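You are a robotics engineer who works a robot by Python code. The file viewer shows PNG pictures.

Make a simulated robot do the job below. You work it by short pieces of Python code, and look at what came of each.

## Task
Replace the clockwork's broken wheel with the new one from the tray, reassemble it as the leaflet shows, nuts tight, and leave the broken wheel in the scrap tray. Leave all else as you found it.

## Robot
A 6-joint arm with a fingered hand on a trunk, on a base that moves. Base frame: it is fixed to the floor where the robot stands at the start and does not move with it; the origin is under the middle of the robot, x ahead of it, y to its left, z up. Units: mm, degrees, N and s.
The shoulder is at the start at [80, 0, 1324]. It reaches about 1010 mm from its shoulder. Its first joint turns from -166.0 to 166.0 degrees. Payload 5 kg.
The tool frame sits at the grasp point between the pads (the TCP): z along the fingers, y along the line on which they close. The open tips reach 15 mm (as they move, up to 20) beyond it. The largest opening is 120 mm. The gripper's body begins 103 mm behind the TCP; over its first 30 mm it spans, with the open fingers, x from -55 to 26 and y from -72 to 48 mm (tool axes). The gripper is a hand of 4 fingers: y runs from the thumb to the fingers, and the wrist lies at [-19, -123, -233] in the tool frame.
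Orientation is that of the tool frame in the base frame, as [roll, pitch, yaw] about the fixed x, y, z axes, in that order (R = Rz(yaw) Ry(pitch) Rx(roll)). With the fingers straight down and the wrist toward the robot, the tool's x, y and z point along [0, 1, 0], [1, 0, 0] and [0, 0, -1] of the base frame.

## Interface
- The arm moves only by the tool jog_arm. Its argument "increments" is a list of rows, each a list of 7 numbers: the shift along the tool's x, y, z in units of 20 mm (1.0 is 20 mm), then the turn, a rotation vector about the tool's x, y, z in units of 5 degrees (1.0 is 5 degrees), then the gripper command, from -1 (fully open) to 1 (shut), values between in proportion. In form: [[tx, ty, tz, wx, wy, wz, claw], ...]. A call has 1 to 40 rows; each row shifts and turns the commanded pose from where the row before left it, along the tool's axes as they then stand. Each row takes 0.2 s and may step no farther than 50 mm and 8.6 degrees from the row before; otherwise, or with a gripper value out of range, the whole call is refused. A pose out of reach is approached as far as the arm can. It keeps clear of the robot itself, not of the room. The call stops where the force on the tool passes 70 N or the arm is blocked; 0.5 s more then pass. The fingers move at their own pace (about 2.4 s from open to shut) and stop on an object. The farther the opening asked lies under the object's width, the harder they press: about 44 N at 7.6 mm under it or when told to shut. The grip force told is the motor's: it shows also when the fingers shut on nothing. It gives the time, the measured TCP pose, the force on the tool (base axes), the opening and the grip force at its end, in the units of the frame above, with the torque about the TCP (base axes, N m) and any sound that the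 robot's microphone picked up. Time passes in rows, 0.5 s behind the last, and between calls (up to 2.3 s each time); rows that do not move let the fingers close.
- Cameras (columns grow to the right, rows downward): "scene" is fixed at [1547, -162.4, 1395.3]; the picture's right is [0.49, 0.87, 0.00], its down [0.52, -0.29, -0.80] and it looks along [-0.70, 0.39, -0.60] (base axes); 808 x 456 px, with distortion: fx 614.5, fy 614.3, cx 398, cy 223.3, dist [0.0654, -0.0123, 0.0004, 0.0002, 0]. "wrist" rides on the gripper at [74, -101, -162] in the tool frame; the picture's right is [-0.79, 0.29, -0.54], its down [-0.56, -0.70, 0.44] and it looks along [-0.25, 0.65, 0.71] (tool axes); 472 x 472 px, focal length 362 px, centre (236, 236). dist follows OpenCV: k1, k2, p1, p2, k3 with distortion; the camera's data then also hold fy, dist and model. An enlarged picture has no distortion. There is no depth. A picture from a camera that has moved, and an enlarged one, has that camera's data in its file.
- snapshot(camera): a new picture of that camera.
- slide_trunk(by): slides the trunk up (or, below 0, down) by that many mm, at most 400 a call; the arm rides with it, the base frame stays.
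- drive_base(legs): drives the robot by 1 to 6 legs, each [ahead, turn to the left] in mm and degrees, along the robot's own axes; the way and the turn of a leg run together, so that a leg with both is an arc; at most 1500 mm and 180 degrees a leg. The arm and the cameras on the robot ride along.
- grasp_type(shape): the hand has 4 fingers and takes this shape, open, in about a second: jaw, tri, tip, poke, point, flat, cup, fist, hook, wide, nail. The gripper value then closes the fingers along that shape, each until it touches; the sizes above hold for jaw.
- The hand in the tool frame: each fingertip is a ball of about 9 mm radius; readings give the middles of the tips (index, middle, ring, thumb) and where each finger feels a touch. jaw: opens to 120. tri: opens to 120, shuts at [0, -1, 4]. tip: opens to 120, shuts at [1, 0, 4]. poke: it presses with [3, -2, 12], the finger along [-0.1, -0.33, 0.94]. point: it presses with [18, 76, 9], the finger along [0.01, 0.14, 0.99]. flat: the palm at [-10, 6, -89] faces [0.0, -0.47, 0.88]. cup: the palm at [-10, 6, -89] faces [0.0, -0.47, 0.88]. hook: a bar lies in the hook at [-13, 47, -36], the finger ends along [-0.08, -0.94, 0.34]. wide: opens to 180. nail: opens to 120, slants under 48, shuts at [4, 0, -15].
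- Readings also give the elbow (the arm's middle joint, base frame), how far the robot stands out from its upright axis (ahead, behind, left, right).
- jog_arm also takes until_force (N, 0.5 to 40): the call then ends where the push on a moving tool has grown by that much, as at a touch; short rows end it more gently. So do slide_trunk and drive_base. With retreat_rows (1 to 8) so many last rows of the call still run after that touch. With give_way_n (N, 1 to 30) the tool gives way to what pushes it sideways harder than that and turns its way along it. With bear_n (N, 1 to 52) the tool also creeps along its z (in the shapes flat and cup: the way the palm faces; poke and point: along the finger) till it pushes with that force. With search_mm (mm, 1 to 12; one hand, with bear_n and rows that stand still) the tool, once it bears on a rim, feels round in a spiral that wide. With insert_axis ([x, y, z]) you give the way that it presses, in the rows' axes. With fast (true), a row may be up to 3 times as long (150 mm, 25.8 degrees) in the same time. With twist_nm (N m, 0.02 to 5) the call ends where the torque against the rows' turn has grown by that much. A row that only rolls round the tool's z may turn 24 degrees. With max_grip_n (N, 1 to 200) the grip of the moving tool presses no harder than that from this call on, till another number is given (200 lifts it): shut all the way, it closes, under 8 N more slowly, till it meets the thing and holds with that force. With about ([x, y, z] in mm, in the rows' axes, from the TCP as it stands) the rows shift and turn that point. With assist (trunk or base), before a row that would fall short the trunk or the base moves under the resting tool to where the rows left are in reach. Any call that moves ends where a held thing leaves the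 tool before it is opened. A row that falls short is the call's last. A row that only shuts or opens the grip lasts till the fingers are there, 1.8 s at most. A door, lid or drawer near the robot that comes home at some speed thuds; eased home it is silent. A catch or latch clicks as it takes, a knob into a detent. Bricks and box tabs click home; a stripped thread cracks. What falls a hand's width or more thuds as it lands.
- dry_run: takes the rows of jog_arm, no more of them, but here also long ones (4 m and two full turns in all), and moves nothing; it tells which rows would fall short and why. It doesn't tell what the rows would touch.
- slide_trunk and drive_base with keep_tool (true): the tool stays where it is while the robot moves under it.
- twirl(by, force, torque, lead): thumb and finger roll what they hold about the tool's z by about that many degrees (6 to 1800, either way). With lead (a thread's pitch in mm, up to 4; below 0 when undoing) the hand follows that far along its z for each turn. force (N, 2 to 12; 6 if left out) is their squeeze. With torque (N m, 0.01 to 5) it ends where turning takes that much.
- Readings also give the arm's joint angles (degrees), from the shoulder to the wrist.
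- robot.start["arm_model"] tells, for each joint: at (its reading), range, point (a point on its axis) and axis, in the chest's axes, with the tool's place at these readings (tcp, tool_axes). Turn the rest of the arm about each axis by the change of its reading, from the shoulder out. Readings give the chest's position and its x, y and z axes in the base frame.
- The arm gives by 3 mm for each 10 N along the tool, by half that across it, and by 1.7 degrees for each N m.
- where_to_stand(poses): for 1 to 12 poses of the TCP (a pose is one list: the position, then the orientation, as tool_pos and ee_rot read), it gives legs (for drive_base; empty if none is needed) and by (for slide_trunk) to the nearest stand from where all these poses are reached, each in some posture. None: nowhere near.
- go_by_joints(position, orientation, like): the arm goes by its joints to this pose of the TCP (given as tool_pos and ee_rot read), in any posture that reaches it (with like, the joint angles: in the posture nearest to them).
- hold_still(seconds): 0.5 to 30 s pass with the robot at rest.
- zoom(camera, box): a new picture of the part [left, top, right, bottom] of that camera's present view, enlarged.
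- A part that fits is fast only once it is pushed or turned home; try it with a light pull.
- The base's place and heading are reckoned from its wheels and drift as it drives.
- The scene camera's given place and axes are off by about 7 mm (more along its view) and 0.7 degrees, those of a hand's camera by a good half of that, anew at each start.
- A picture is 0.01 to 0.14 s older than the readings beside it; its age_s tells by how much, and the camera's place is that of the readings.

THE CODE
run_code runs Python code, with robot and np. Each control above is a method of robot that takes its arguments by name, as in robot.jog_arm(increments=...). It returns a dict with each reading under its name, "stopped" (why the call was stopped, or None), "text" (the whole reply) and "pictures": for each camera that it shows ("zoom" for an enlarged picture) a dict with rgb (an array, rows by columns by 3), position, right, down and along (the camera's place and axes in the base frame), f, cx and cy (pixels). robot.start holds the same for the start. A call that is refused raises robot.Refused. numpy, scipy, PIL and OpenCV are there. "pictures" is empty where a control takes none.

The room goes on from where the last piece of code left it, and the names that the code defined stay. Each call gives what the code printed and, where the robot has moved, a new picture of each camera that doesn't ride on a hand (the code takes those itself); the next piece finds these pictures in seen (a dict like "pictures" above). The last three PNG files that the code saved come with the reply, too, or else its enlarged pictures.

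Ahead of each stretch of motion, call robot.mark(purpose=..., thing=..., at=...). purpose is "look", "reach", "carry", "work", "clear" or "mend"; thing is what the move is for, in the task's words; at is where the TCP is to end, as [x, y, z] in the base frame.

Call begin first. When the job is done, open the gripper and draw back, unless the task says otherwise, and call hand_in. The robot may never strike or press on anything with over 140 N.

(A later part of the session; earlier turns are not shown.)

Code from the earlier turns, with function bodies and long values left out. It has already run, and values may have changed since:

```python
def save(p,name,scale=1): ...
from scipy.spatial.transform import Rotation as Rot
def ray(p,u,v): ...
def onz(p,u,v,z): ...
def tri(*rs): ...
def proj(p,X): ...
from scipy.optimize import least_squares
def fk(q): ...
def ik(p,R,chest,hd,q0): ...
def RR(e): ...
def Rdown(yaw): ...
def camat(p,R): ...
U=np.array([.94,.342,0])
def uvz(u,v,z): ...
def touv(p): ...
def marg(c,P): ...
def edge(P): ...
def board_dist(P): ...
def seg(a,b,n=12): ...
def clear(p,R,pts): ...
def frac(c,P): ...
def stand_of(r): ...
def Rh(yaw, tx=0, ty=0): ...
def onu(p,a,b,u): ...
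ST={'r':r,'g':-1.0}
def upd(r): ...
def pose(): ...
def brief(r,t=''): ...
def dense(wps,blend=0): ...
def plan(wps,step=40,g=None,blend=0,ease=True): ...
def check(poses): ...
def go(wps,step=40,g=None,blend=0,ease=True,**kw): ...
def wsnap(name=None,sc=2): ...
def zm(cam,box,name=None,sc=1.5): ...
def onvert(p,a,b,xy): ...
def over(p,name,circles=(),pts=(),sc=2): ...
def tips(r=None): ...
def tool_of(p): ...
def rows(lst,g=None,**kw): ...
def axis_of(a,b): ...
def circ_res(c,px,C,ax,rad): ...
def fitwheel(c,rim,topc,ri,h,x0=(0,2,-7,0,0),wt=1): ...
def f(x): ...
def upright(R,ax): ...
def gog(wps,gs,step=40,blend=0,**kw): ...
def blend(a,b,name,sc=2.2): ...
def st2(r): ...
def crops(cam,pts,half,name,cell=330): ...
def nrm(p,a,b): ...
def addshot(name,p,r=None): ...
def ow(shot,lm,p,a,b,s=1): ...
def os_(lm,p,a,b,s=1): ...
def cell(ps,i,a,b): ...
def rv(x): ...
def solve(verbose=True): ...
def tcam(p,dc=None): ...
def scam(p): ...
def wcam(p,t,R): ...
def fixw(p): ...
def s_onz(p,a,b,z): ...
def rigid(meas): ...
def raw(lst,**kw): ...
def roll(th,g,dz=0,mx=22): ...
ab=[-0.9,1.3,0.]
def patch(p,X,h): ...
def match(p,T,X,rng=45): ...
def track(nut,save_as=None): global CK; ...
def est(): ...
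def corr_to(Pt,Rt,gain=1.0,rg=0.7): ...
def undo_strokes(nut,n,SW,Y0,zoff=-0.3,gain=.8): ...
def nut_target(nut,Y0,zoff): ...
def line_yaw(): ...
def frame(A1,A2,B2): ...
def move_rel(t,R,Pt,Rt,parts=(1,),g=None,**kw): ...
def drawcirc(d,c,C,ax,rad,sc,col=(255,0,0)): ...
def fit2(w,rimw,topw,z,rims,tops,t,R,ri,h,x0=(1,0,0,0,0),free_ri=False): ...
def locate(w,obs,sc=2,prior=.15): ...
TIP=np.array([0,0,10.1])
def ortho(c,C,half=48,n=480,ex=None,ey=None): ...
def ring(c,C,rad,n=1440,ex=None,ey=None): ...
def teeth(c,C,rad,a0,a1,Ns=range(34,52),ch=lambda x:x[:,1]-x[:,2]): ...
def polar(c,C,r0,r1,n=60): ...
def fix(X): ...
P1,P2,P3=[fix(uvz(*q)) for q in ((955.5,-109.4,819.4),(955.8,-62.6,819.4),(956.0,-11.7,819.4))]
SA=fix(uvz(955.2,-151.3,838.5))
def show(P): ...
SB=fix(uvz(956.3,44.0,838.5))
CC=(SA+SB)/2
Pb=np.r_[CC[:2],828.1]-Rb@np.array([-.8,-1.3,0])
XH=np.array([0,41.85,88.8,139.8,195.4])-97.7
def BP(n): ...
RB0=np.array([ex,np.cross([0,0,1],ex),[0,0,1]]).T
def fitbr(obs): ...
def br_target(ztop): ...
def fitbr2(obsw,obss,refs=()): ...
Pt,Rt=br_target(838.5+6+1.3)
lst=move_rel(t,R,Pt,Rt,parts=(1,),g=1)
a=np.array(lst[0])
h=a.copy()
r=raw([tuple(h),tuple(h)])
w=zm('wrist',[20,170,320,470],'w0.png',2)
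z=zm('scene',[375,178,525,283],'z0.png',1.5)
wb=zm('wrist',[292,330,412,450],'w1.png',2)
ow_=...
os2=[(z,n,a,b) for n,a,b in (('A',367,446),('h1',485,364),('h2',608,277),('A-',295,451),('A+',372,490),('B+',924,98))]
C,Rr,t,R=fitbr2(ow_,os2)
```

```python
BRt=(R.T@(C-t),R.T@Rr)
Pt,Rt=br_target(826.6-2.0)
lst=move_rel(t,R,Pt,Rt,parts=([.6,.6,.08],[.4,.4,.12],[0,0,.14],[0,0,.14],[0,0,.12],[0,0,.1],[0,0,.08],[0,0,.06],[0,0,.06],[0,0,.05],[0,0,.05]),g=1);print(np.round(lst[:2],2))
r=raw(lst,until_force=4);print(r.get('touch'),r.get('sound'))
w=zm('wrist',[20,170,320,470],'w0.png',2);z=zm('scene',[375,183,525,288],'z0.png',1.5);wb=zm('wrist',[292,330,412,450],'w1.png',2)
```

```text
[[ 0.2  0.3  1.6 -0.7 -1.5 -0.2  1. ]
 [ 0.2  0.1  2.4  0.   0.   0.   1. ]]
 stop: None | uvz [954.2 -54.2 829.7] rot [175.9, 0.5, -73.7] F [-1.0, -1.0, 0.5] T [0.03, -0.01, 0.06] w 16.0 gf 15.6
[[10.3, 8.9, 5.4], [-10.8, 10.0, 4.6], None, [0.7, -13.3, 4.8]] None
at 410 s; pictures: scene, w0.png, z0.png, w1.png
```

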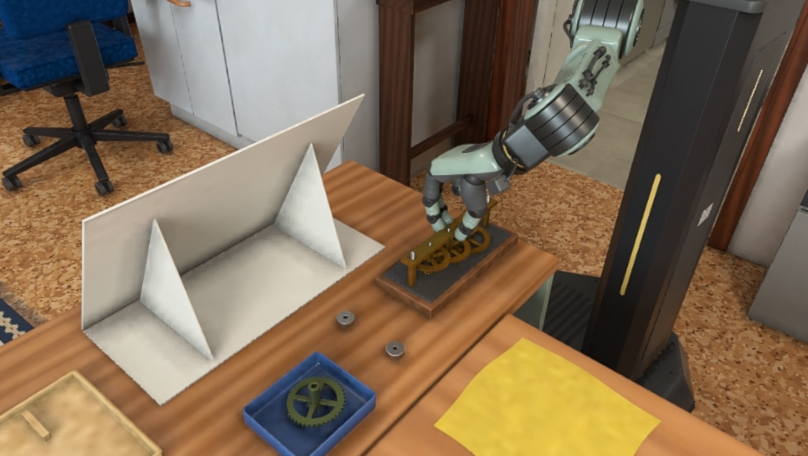

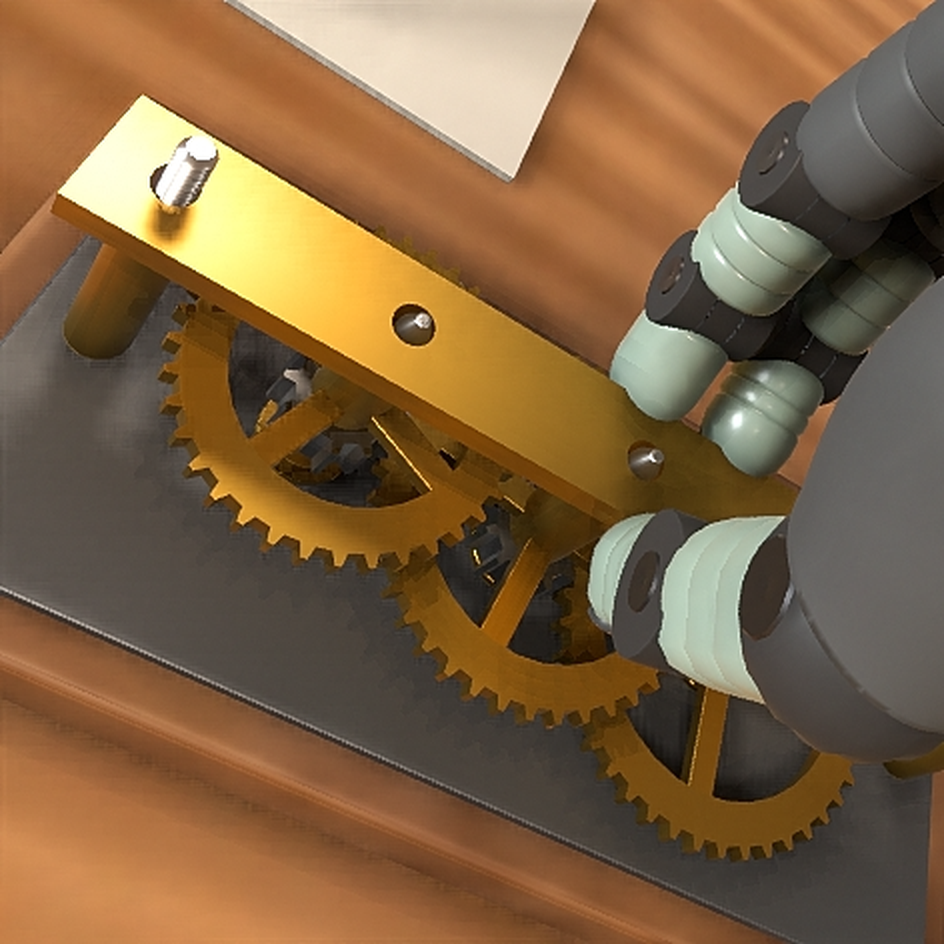

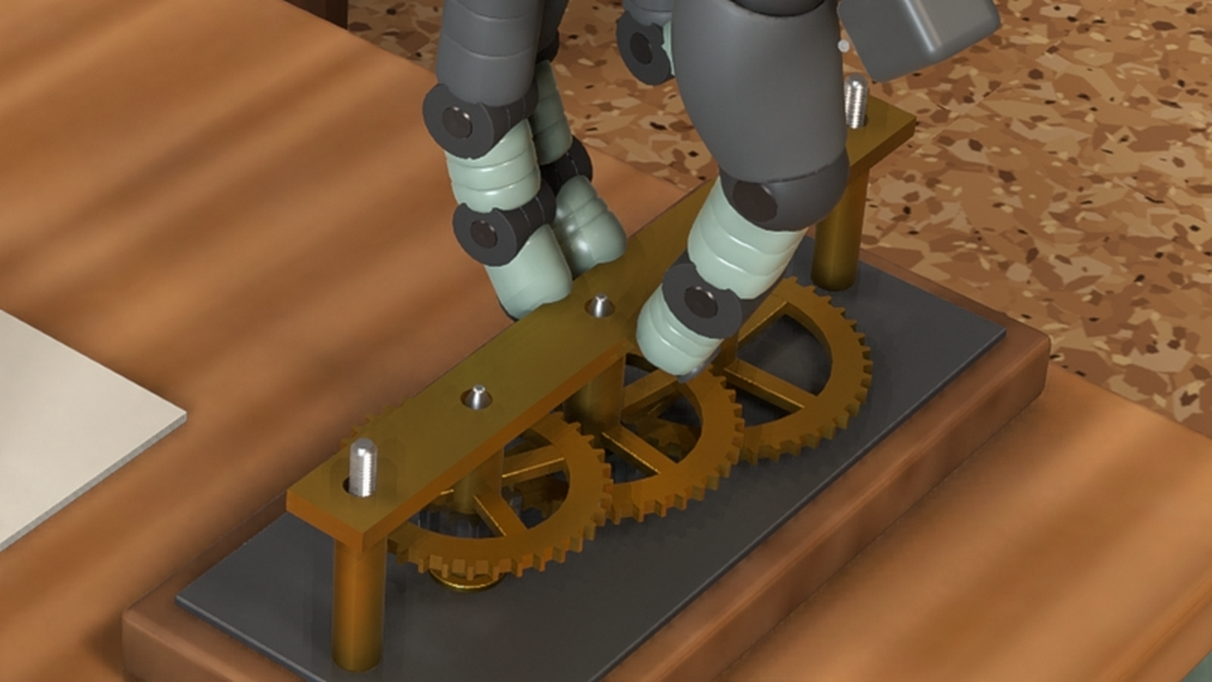

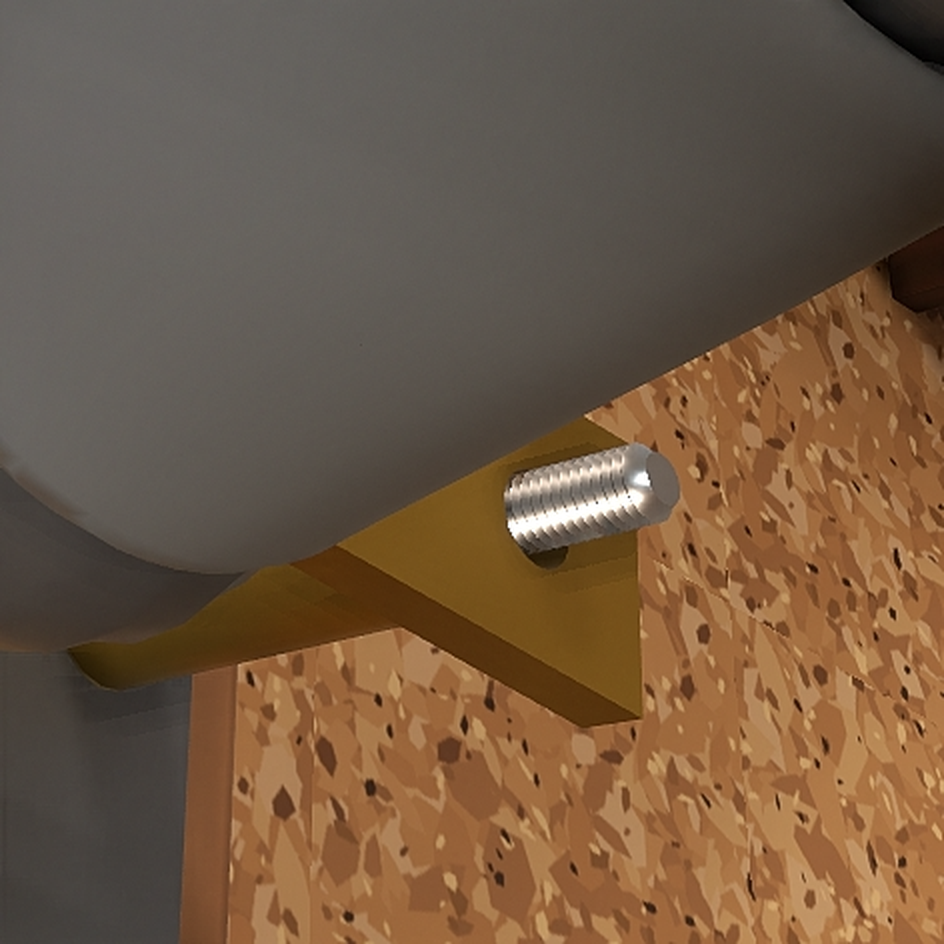

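```python
ow_=[(w,n,a,b) for n,a,b in (('h1',413,325),('h2',645,461),('A-',142,95),('A+',57,192))]+[(wb,n,a,b) for n,a,b in (('B+',641,718),)]+[(w,SA,200,149),(wb,SB,661,480),(w,P1+TIP,423,320),(w,P2+TIP,655,457)]
os2=[(z,n,a,b) for n,a,b in (('A',360,487),('h1',478,398),('h2',600,307),('A-',287,491),('A+',364,531),('B+',916,117))]
C,Rr,t,R=fitbr2(ow_,os2)
zn2=zm('scene',[325,300,415,368],'z0.png',1.5)
for nm,P in (('A',uvz(920.8,-258.6,765.5)),('B',uvz(1012,-257,765.5))):
    for yaw in (-60,-72,-80,-90,-100,-115):
        print(nm,yaw,end=' ');check([(P+[0,0,h],Rh(yaw)) for h in (100,40,0)])
```

```text
off [ -0.5  -0.4 -11.8  -0.8   0.2  -0.3   0.4   0.1  -0.4   0.   -0.1  -0.1] res [0.  0.1 0.3 0.  0.1 0.1 0.1 0.  0.2 0.4 0.4 0.2 0.3 0.2 0. ]
 A hole bottom [ 955.2 -151.9  821. ] stud [ 955.2 -151.3  838.5] 
 B hole bottom [957.3  43.6 820.4] stud [956.3  44.  838.5]
A -60 err,clear,elbow,wrist [(0, 11, 55, -63), (0, -14, 39, -51), (1, -18, 11, -37)]
A -72 err,clear,elbow,wrist [(0, 22, 61, -60), (0, 5, 47, -49), (0, 2, 32, -39)]
A -80 err,clear,elbow,wrist [(0, 31, 64, -59), (0, 19, 51, -48), (0, 17, 38, -38)]
A -90 err,clear,elbow,wrist [(0, 38, 66, -58), (0, 38, 53, -47), (0, 38, 41, -38)]
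A -100 err,clear,elbow,wrist [(0, 39, 67, -58), (0, 56, 54, -47), (0, 59, 43, -39)]
A -115 err,clear,elbow,wrist [(0, 40, 65, -61), (0, 70, 53, -51), (0, 89, 41, -42)]
B -60 err,clear,elbow,wrist [(0, 94, 59, -61), (0, 72, 44, -50), (0, 70, 27, -39)]
B -72 err,clear,elbow,wrist [(0, 110, 63, -59), (0, 93, 50, -48), (0, 90, 37, -38)]
B -80 err,clear,elbow,wrist [(0, 120, 65, -58), (0, 109, 53, -47), (0, 105, 40, -38)]
B -90 err,clear,elbow,wrist [(0, 125, 66, -58), (0, 128, 54, -47), (0, 124, 42, -38)]
B -100 err,clear,elbow,wrist [(0, 125, 66, -60), (0, 146, 54, -49), (0, 143, 42, -40)]
B -115 err,clear,elbow,wrist [(0, 126, 63, -64), (0, 148, 50, -53), (0, 168, 37, -45)]
at 410 s; pictures: z0.png
```

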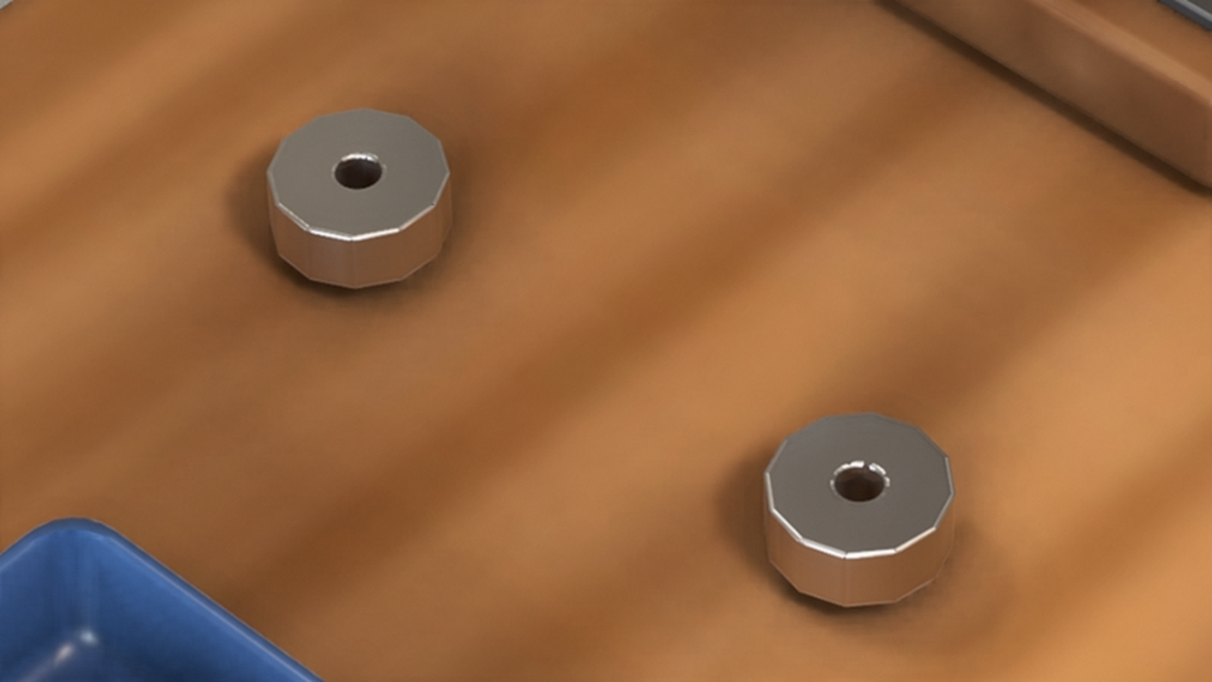

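```python
NA=s_onz(zn2,358/1.5,171/1.5,764.3);NB=s_onz(zn2,859/1.5,482/1.5,764.3);print(touv(NA),touv(NB))
t,R=pose();up=R.T@np.array([0,0,1.])
robot.mark(purpose='clear',thing='bridge',at=[float(x) for x in t+[0,0,26]])
r=raw([(0,0,0,0,0,0,.35),(0,0,0,0,0,0,.35),(*(up*9),0,0,0,.35),(*(up*17),0,0,0,.35)])
Rg=Rh(-100);Pg=NA-Rg@np.array([ab[0],ab[1],1.8])
robot.mark(purpose='reach',thing='near nut',at=[float(x) for x in Pg])
t,R=pose()
wps=[(t+[0,0,20],Rh(-178)),(Pg+[0,0,100]+10*U,Rg),(Pg+[0,0,28],Rg)]
rw,ps=plan(wps,32,.3,30);check(ps);print([np.round(touv(p)) for p,_ in ps]);dr=robot.dry_run(increments=rw)['text'];print(dr)
if dr.startswith('every'): r=go(wps,32,.3,30)
w=zm('wrist',[150,260,290,400],'w0.png',2);z=zm('scene',[385,180,525,290],'z0.png',1.5)
t,R=est();print(touv(t),proj(wcam(w,t,R),NA)*2)
```

```text
[ 921.2 -258.3  764.3] [1012.6 -255.8  764.3]
 stop: None | uvz [954.7 -54.3 854.4] rot [176.0, 0.6, -73.7] F [0.1, -0.4, 0.3] T [-0.01, 0.03, -0.02] w 38.3 gf 0.0
err,clear,elbow,wrist [(0, 93, 85, -109), (0, 82, 88, -106), (0, 75, 88, -101), (0, 70, 87, -96), (0, 67, 86, -91), (0, 63, 85, -86), (0, 61, 84, -81), (0, 58, 82, -76), (0, 55, 80, -71), (0, 53, 77, -67), (0, 51, 73, -63), (0, 50, 69, -59), (0, 59, 62, -54), (0, 58, 55, -48), (0, 58, 52, -45)]
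[array([955., -54., 865.]), array([954., -65., 873.]), array([952., -83., 873.]), array([ 949., -102.,  872.]), array([ 947., -121.,  872.]), array([ 945., -139.,  871.]), array([ 943., -158.,  870.]), array([ 941., -177.,  869.]), array([ 939., -196.,  869.]), array([ 937., -215.,  868.]), array([ 935., -233.,  867.]), array([ 933., -250.,  863.]), array([ 928., -257.,  837.]), array([ 924., -257.,  806.]), array([ 922., -257.,  794.])]
every row is in reach
fingertips at the last pose, as now bent (base frame): [[969.0, 48.0, 788.0], [947.0, 43.0, 788.0], [919.0, 77.0, 859.0], [948.0, 103.0, 790.0]]
 stop: None | uvz [ 921.3 -257.9  794. ] rot [-179.8, 0.2, 10.1] F [0.0, 0.0, -0.1] T [-0.01, -0.01, -0.01] w 40.0 gf 0.1
[ 921.3 -258.1  792.8] [432.6 485.9]
at 415 s; pictures: scene, w0.png, z0.png
```

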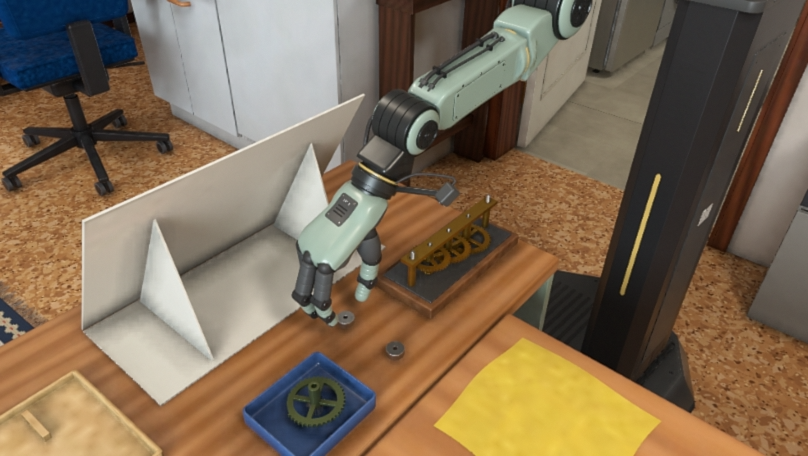

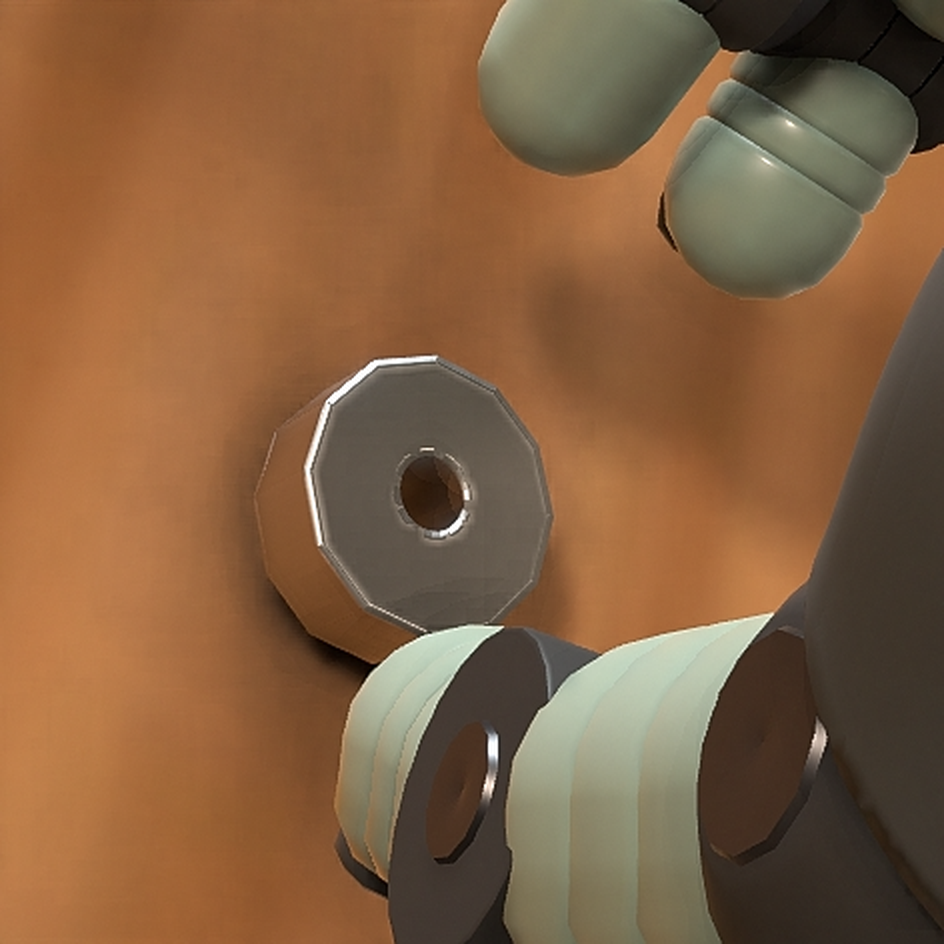

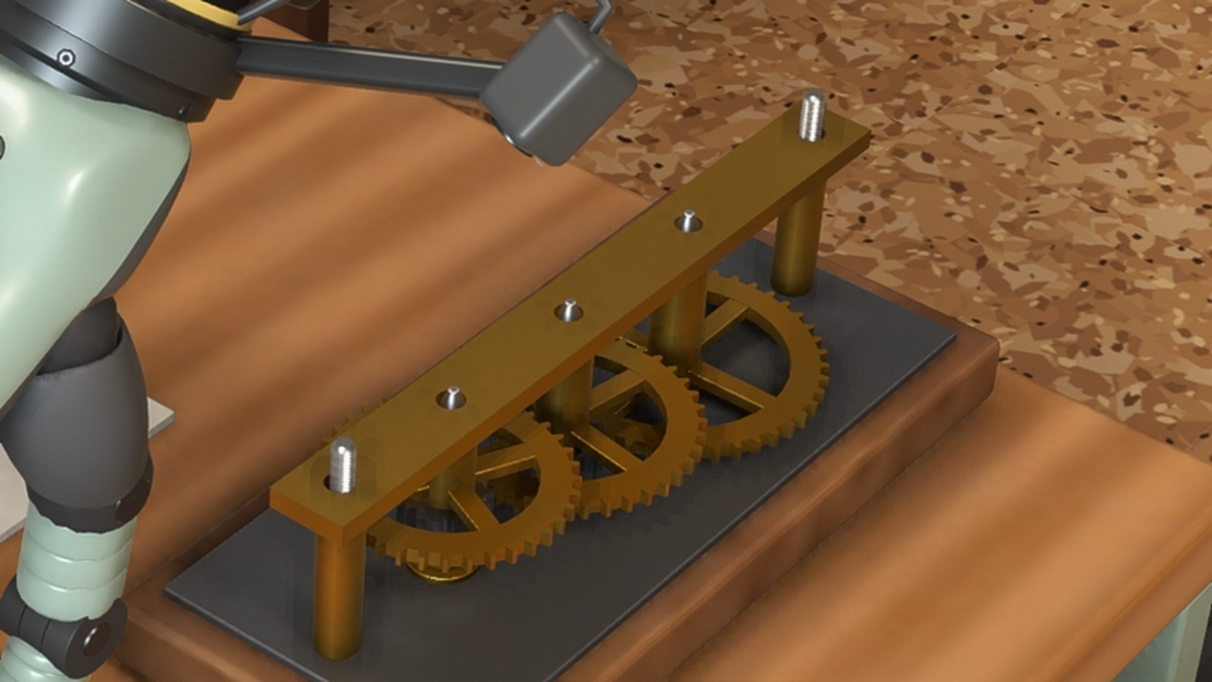

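```python
t,R=locate(w,[(NA,(432,494))])
lst=move_rel(t,R,Pg,Rg,parts=([.7,.7,.32],[.3,.3,.3],[0,0,.22],[0,0,.1],[0,0,.06]),g=.33)
r=raw(lst,until_force=3)
t,R=est();h=R.T@(NA-t);print('nut in tool',h,r.get('touch'))
if not r['stopped'] and not r.get('touch') and np.linalg.norm(h[:2]-ab[:2])<2.5:
    r=raw([(0,0,0,0,0,0,1),(0,0,0,0,0,0,1)],max_grip_n=10)
    print(r.get('touch'),r['fingertips'],r.get('mean force'))
w=zm('wrist',[180,260,300,380],'w0.png',2);z=zm('scene',[310,285,385,340],'z0.png',1.5)
```

```text
locate [ 0.2 -0.7  0.2] [-0.  0. -0.] res [ 0. -0.  0.]
 stop: None | uvz [ 920.9 -257.1  766.7] rot [-179.8, 0.2, 10.1] F [0.1, 0.0, -0.2] T [0.03, 0.0, 0.03] w 40.0 gf 0.1
nut in tool [-0.4  1.5  2.5] None
 stop: None | uvz [ 920.8 -256.7  766.2] rot [-179.8, 0.2, 10.0] F [0.3, 0.3, -0.1] T [0.04, 0.03, 0.0] w 18.3 gf 10.2
[[6.8, 14.4, 4.3], [-6.6, 12.4, 4.2], None, [1.6, -9.4, 2.9]] [[10.7, 17.8, 4.9], [-11.1, 17.8, 5.1], [-32.8, -8.1, -70.9], [1.8, -18.7, 2.9]] [-0.07, 0.06, 0.14]
at 419 s; pictures: scene, w0.png, z0.png
```

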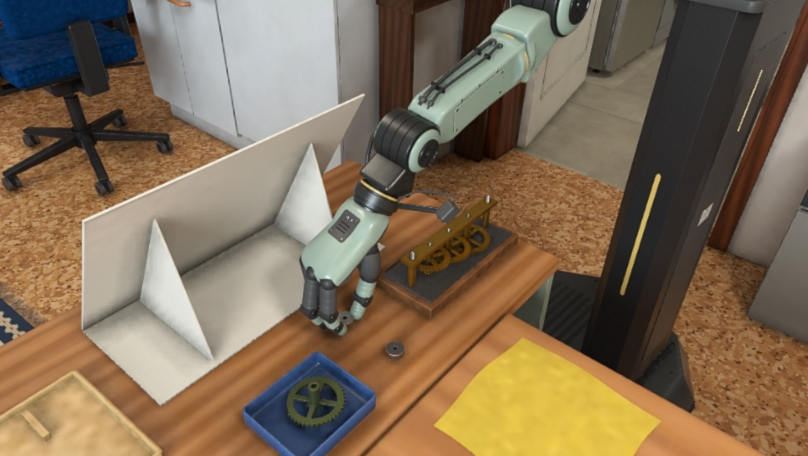

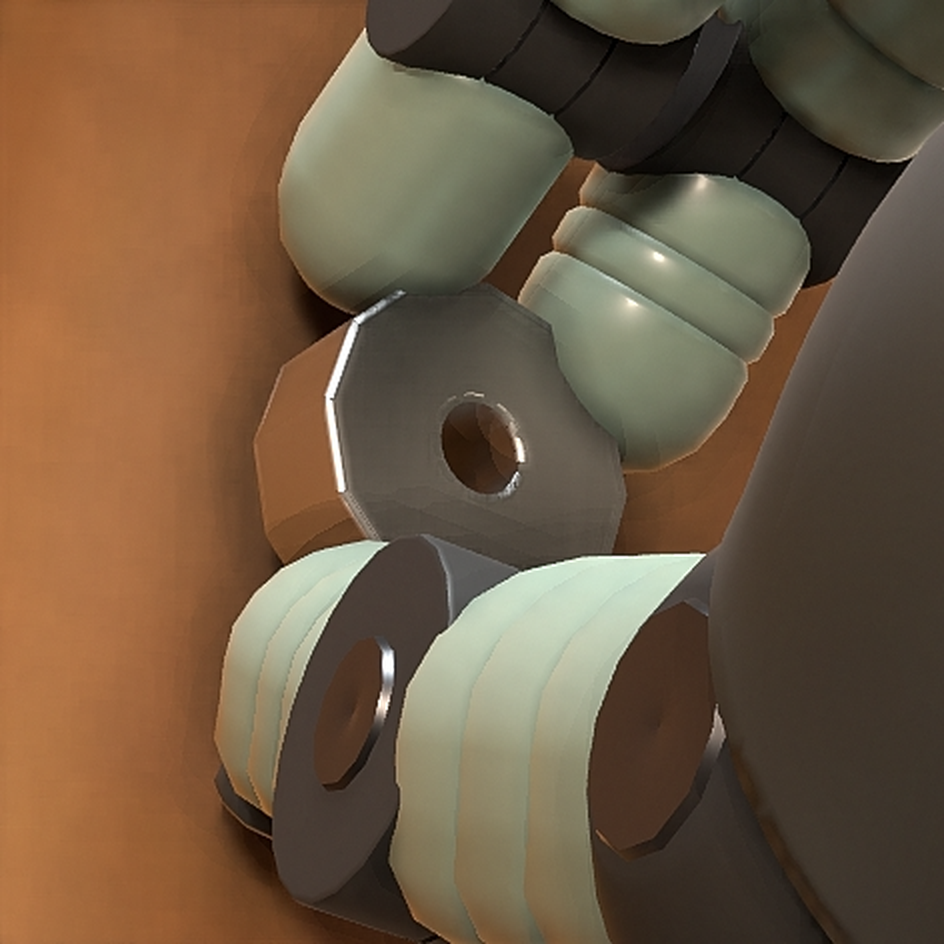

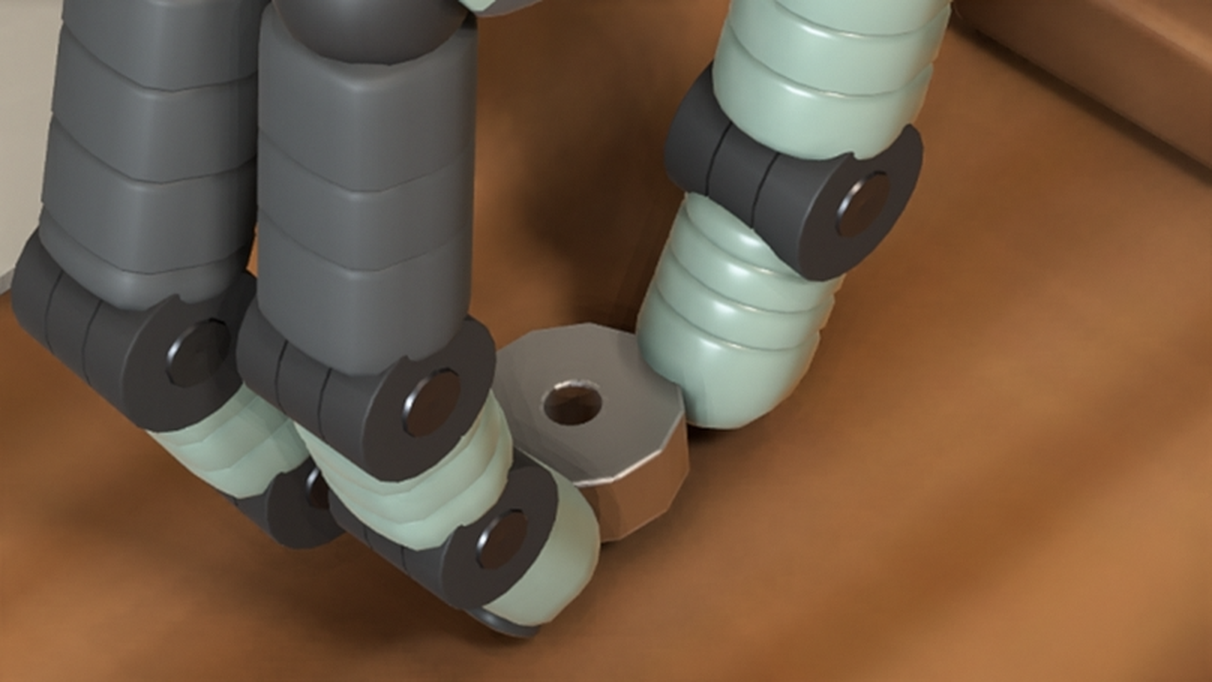

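```python
t,R=est()
T,e=tri(ray(wcam(w,t,R),483/2,446/2),ray(scam(z),572/1.5,402/1.5));NT=R.T@(T-t);print(touv(T),e,NT)
W_NUT0=w
YA=-72;Rn=Rh(YA)
Pn=np.r_[SA[:2],844.3]-Rn@NT
robot.mark(purpose='carry',thing='near nut',at=[float(x) for x in Pn])
t0,R0=pose()
wps=[(t0+[0,0,104],R0),(Pn+[0,0,26],Rn),(Pn+[0,0,17],Rn)]
rw,ps=plan(wps,25,1,30);check(ps);print([np.round(touv(p)) for p,_ in ps])
r=go(wps,25,1,30);print(r.get('touch'))
w=zm('wrist',[180,260,300,380],'w0.png',2);z=zm('scene',[380,215,460,275],'z0.png',1.5);wf=zm('wrist',[100,232,340,472],'w1.png',2)
```

```text
[ 920.4 -259.3  764.4] [0.6, 0.6] [-0.8  3.1  2. ]
err,clear,elbow,wrist [(0, 58, 48, -42), (0, 56, 54, -47), (0, 54, 60, -52), (0, 46, 64, -56), (0, 41, 71, -61), (0, 46, 77, -63), (0, 52, 82, -65), (0, 55, 86, -67), (0, 54, 89, -70), (0, 53, 89, -69)]
[array([ 921., -257.,  778.]), array([ 921., -257.,  802.]), array([ 921., -257.,  826.]), array([ 921., -256.,  850.]), array([ 925., -243.,  869.]), array([ 932., -221.,  871.]), array([ 939., -198.,  871.]), array([ 947., -175.,  872.]), array([ 954., -152.,  870.]), array([ 955., -148.,  863.])]
 stop: None | uvz [ 956.5 -148.1  863.8] rot [179.4, 0.0, 37.7] F [0.3, -0.3, -0.4] T [-0.02, -0.02, 0.04] w 19.7 gf 10.2
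[[6.4, 13.0, 4.3], [-6.6, 11.7, 5.0], None, [1.0, -11.6, 3.0]]
at 421 s; pictures: scene, w0.png, z0.png, w1.png
```

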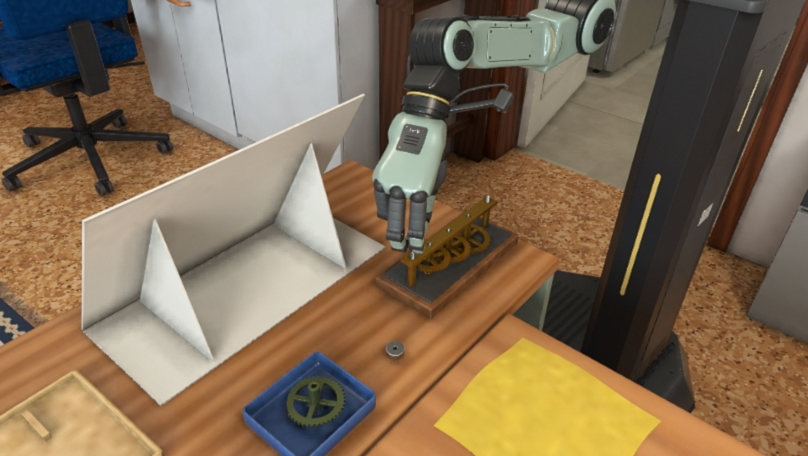

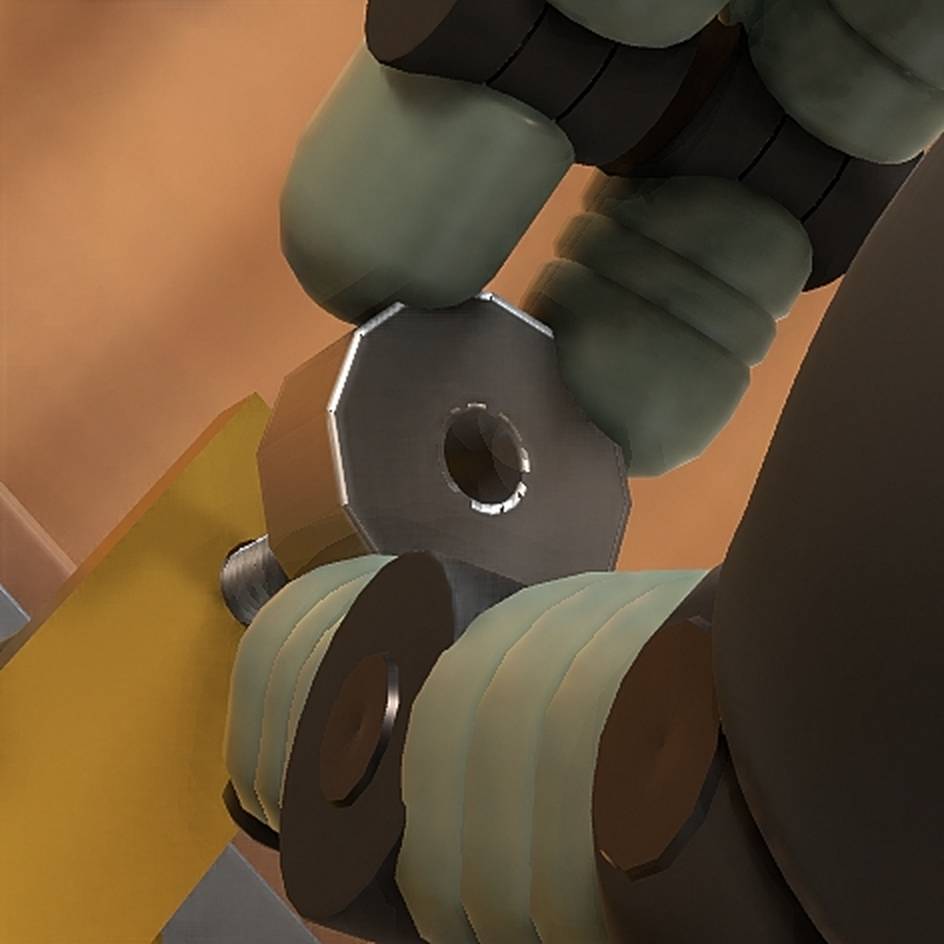

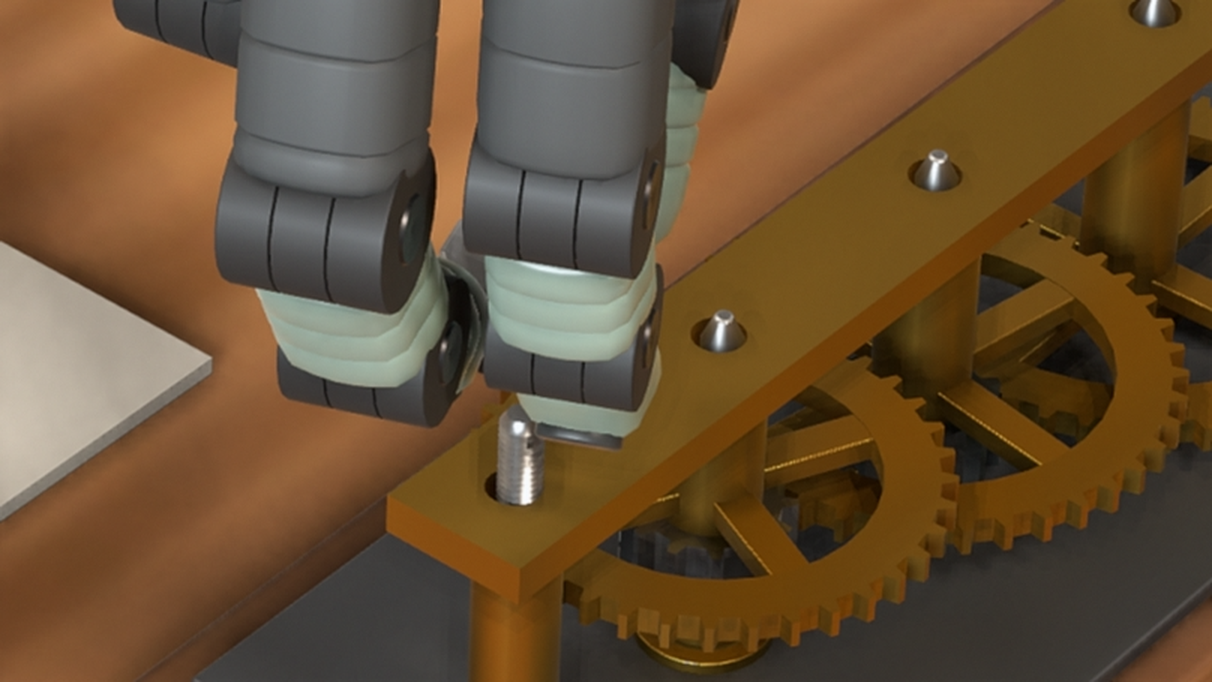

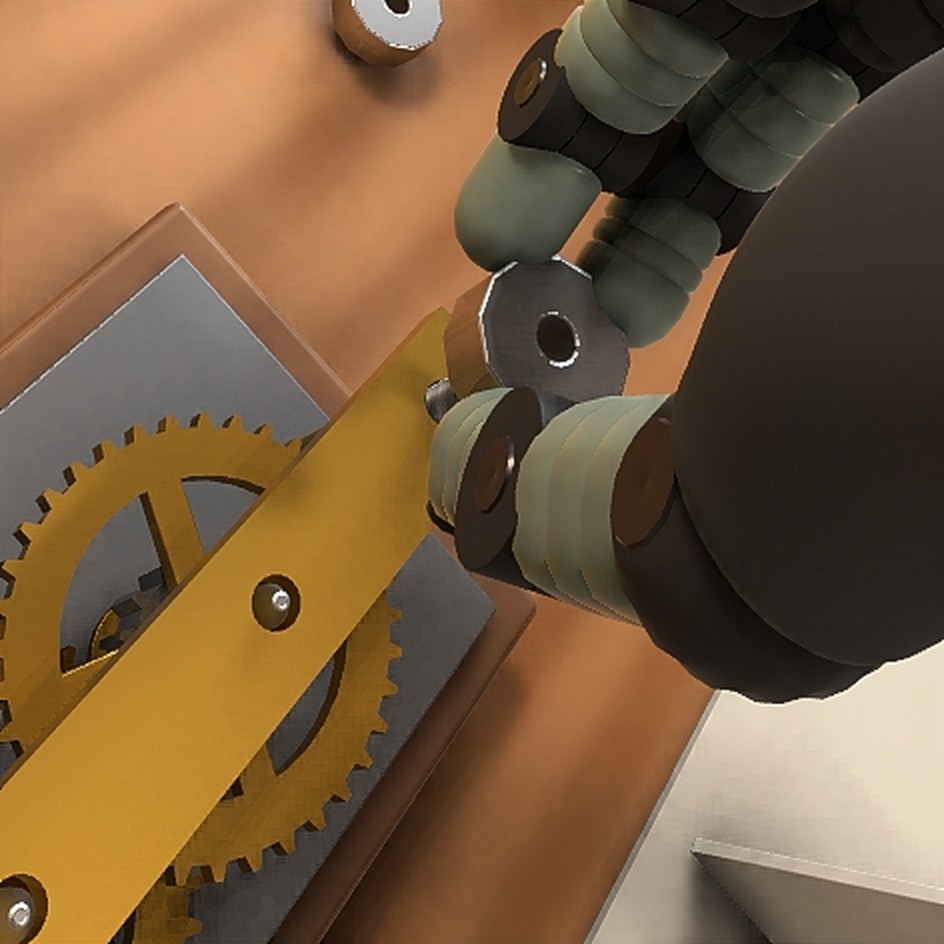

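```python
p1n=s_onz(z,724/1.5,316/1.5,829.5);p2n=s_onz(z,938/1.5,156/1.5,829.5);print(touv(p1n),touv(p2n))
t,R=locate(wf,[(p1n,(281,602)),(p2n,(19,915))],prior=.1)
e=(p1n-p2n);e/=np.linalg.norm(e);SA2=p1n+e*41.9;SA2[2]=838.5;print('stud',touv(SA2),touv(SA))
def fitnut(p,cen,top,bot,x0,rad=None,H=None,sc=2):
    c=tcam(p)
    def f(x):
        ax=axis_of(*x[3:5]);T=x[:3];a=np.cross([0,1,0],ax);a/=np.linalg.norm(a);b=np.cross(ax,a);rr=x[6];hh=x[7]
        o,d=ray(c,cen[0]/sc,cen[1]/sc);out=list(2*np.cross(T-o,d))
        for L,h in ((top,0),(bot,hh)):
            for k,(u_,v_) in L:
                th=np.radians(x[5]+30*k);o,d=ray(c,u_/sc,v_/sc);out+=list(np.cross(T+h*ax+rr*(a*np.cos(th)+b*np.sin(th))-o,d))
        if rad: out+=[5*(rr-rad),5*(hh-H)]
        else: out+=[5*(x[2]-x0[2])]
        return out
    best=None
    for ph in range(0,360,30):
        s=least_squares(f,np.r_[x0,0,0,ph,13,11])
        if best is None or s.cost<best.cost: best=s
    return best.x,np.round(np.abs(best.fun).max(),2)
for sg in (1,-1):
    x,e_=fitnut(W_NUT0,(483,446),[(sg*k,q) for k,q in ((0,(355,320)),(1,(329,398)),(2,(341,491)),(-2,(485,284)),(-3,(552,325)),(-5,(627,495)))],[(sg*k,q) for k,q in ((0,(282,366)),(1,(254,441)),(2,(266,531)))],NT);print(sg,np.round(x,2),e_)
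    x2,e_=fitnut(w,(485,457),[(sg*k,q) for k,q in ((0,(358,332)),(1,(330,411)),(2,(344,504)),(-2,(487,293)),(-3,(553,333)),(-5,(631,503)))],[(sg*k,q) for k,q in ((0,(284,378)),(1,(257,453)),(2,(270,545)))],NT,x[6],x[7]);print(sg,np.round(x2,2),e_)
```

```text
[ 955.6 -109.3  829.5] [955.9 -62.5 829.5]
locate [ 0.5 -0.3  0. ] [ 0.  0. -0.] res [ 0. -0.  0. -0.  0. -0.]
stud [ 955.3 -151.2  838.5] [ 955.2 -151.3  838.5]
1 [ -1.2   3.    2.   90.  -90.  110.5  13.9   8.9] 1.81
1 [  0.6  -0.9  -3.2  90.  -90.  112.2  13.9   8.9] 1.55
-1 [-1.3  3.3  2.   1.1 -3.2 13.9 13.1  9.8] 0.31
-1 [-1.8  2.8  2.2  0.8 -2.9 13.3 13.1  9.8] 0.38
at 421 s; pictures: none, as the robot has not moved
```

```python
wc=zm('wrist',[150,260,290,400])
x0,e_=fitnut(wc,(432,494),[(-k,q) for k,q in ((-1,(375,362)),(0,(327,404)),(1,(309,470)),(2,(321,545)),(3,(368,605)),(-2,(437,357)),(-3,(497,391)),(-4,(539,447)),(-5,(551,516)),(-6,(532,582)))],[(-k,q) for k,q in ((0,(275,432)),(1,(256,497)),(2,(266,571)),(3,(310,636)))],np.array([0,0,28.7]));print(np.round(x0,2),e_)
for p,cen,top,bot in ((W_NUT0,(483,446),((0,(355,320)),(1,(329,398)),(2,(341,491)),(-2,(485,284)),(-3,(552,325)),(-5,(627,495))),((0,(282,366)),(1,(254,441)),(2,(266,531)))),
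   (w,(485,457),((0,(358,332)),(1,(330,411)),(2,(344,504)),(-2,(487,293)),(-3,(553,333)),(-5,(631,503))),((0,(284,378)),(1,(257,453)),(2,(270,545))))):
    x2,e_=fitnut(p,cen,[(-k,q) for k,q in top],[(-k,q) for k,q in bot],NT,x0[6],x0[7]);print(np.round(x2,2),e_)
```

```text
[-0.3 -0.3 28.7  0.7 -0.7  9.8 12.8 10.2] 0.27
[-0.4  2.2  0.1  0.8 -2.3 13.9 12.8 10.1] 0.37
[-1.   1.7  0.4  0.5 -1.9 13.3 12.8 10.1] 0.43
at 421 s; pictures: 633_zoom.png
```

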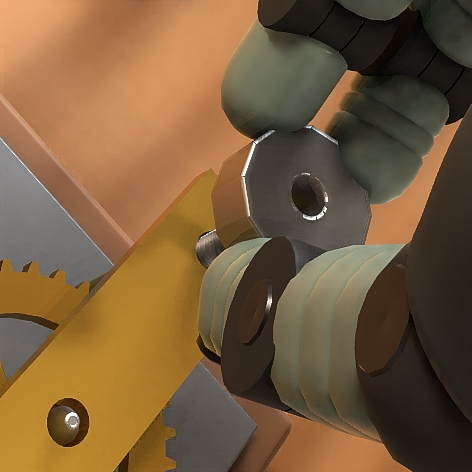

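```python
SA=SA2
NT=np.array([-1.4,2.3,1.6]);NAX=axis_of(-.2,-1.4)
print('nut top now',touv(t+R@NT))
Rt=upright(Rh(YA),NAX);Pt=np.r_[SA[:2],844.3-2.0]-Rt@NT
lst=move_rel(t,R,Pt,Rt,parts=([.7,.7,.15],[.3,.3,.15],[0,0,.12],[0,0,.09],[0,0,.08],[0,0,.1],[0,0,.1],[0,0,.07],[0,0,.07],[0,0,.07]),g=1);print(np.round(lst[:2],2))
r=raw(lst,until_force=2.2);print(r.get('touch'),r.get('sound'))
w=zm('wrist',[180,260,300,380],'w0.png',2);z=zm('scene',[380,220,460,280],'z0.png',1.5);wf=zm('wrist',[100,232,340,472],'w1.png',2)
```

```text
nut top now [ 956.4 -150.4  861.7]
[[-0.9  0.3  2.9 -0.8  0.3 -0.3  1. ]
 [-0.4  0.1  2.9  0.   0.   0.   1. ]]
 stop: stopped in row 9: the force on the tool changed by as much as was asked; the commanded pose now lies on the row's line, as far along as the tool got | uvz [ 954.7 -148.1  845.3] rot [178.8, -0.4, 38.2] F [1.0, 0.7, -1.6] T [0.03, -0.02, 0.01] w 19.7 gf 10.3
[[6.9, 12.9, 3.9], [-6.9, 12.4, 3.2], None, [0.9, -10.3, 4.0]] None
at 424 s; pictures: scene, w0.png, z0.png, w1.png
```

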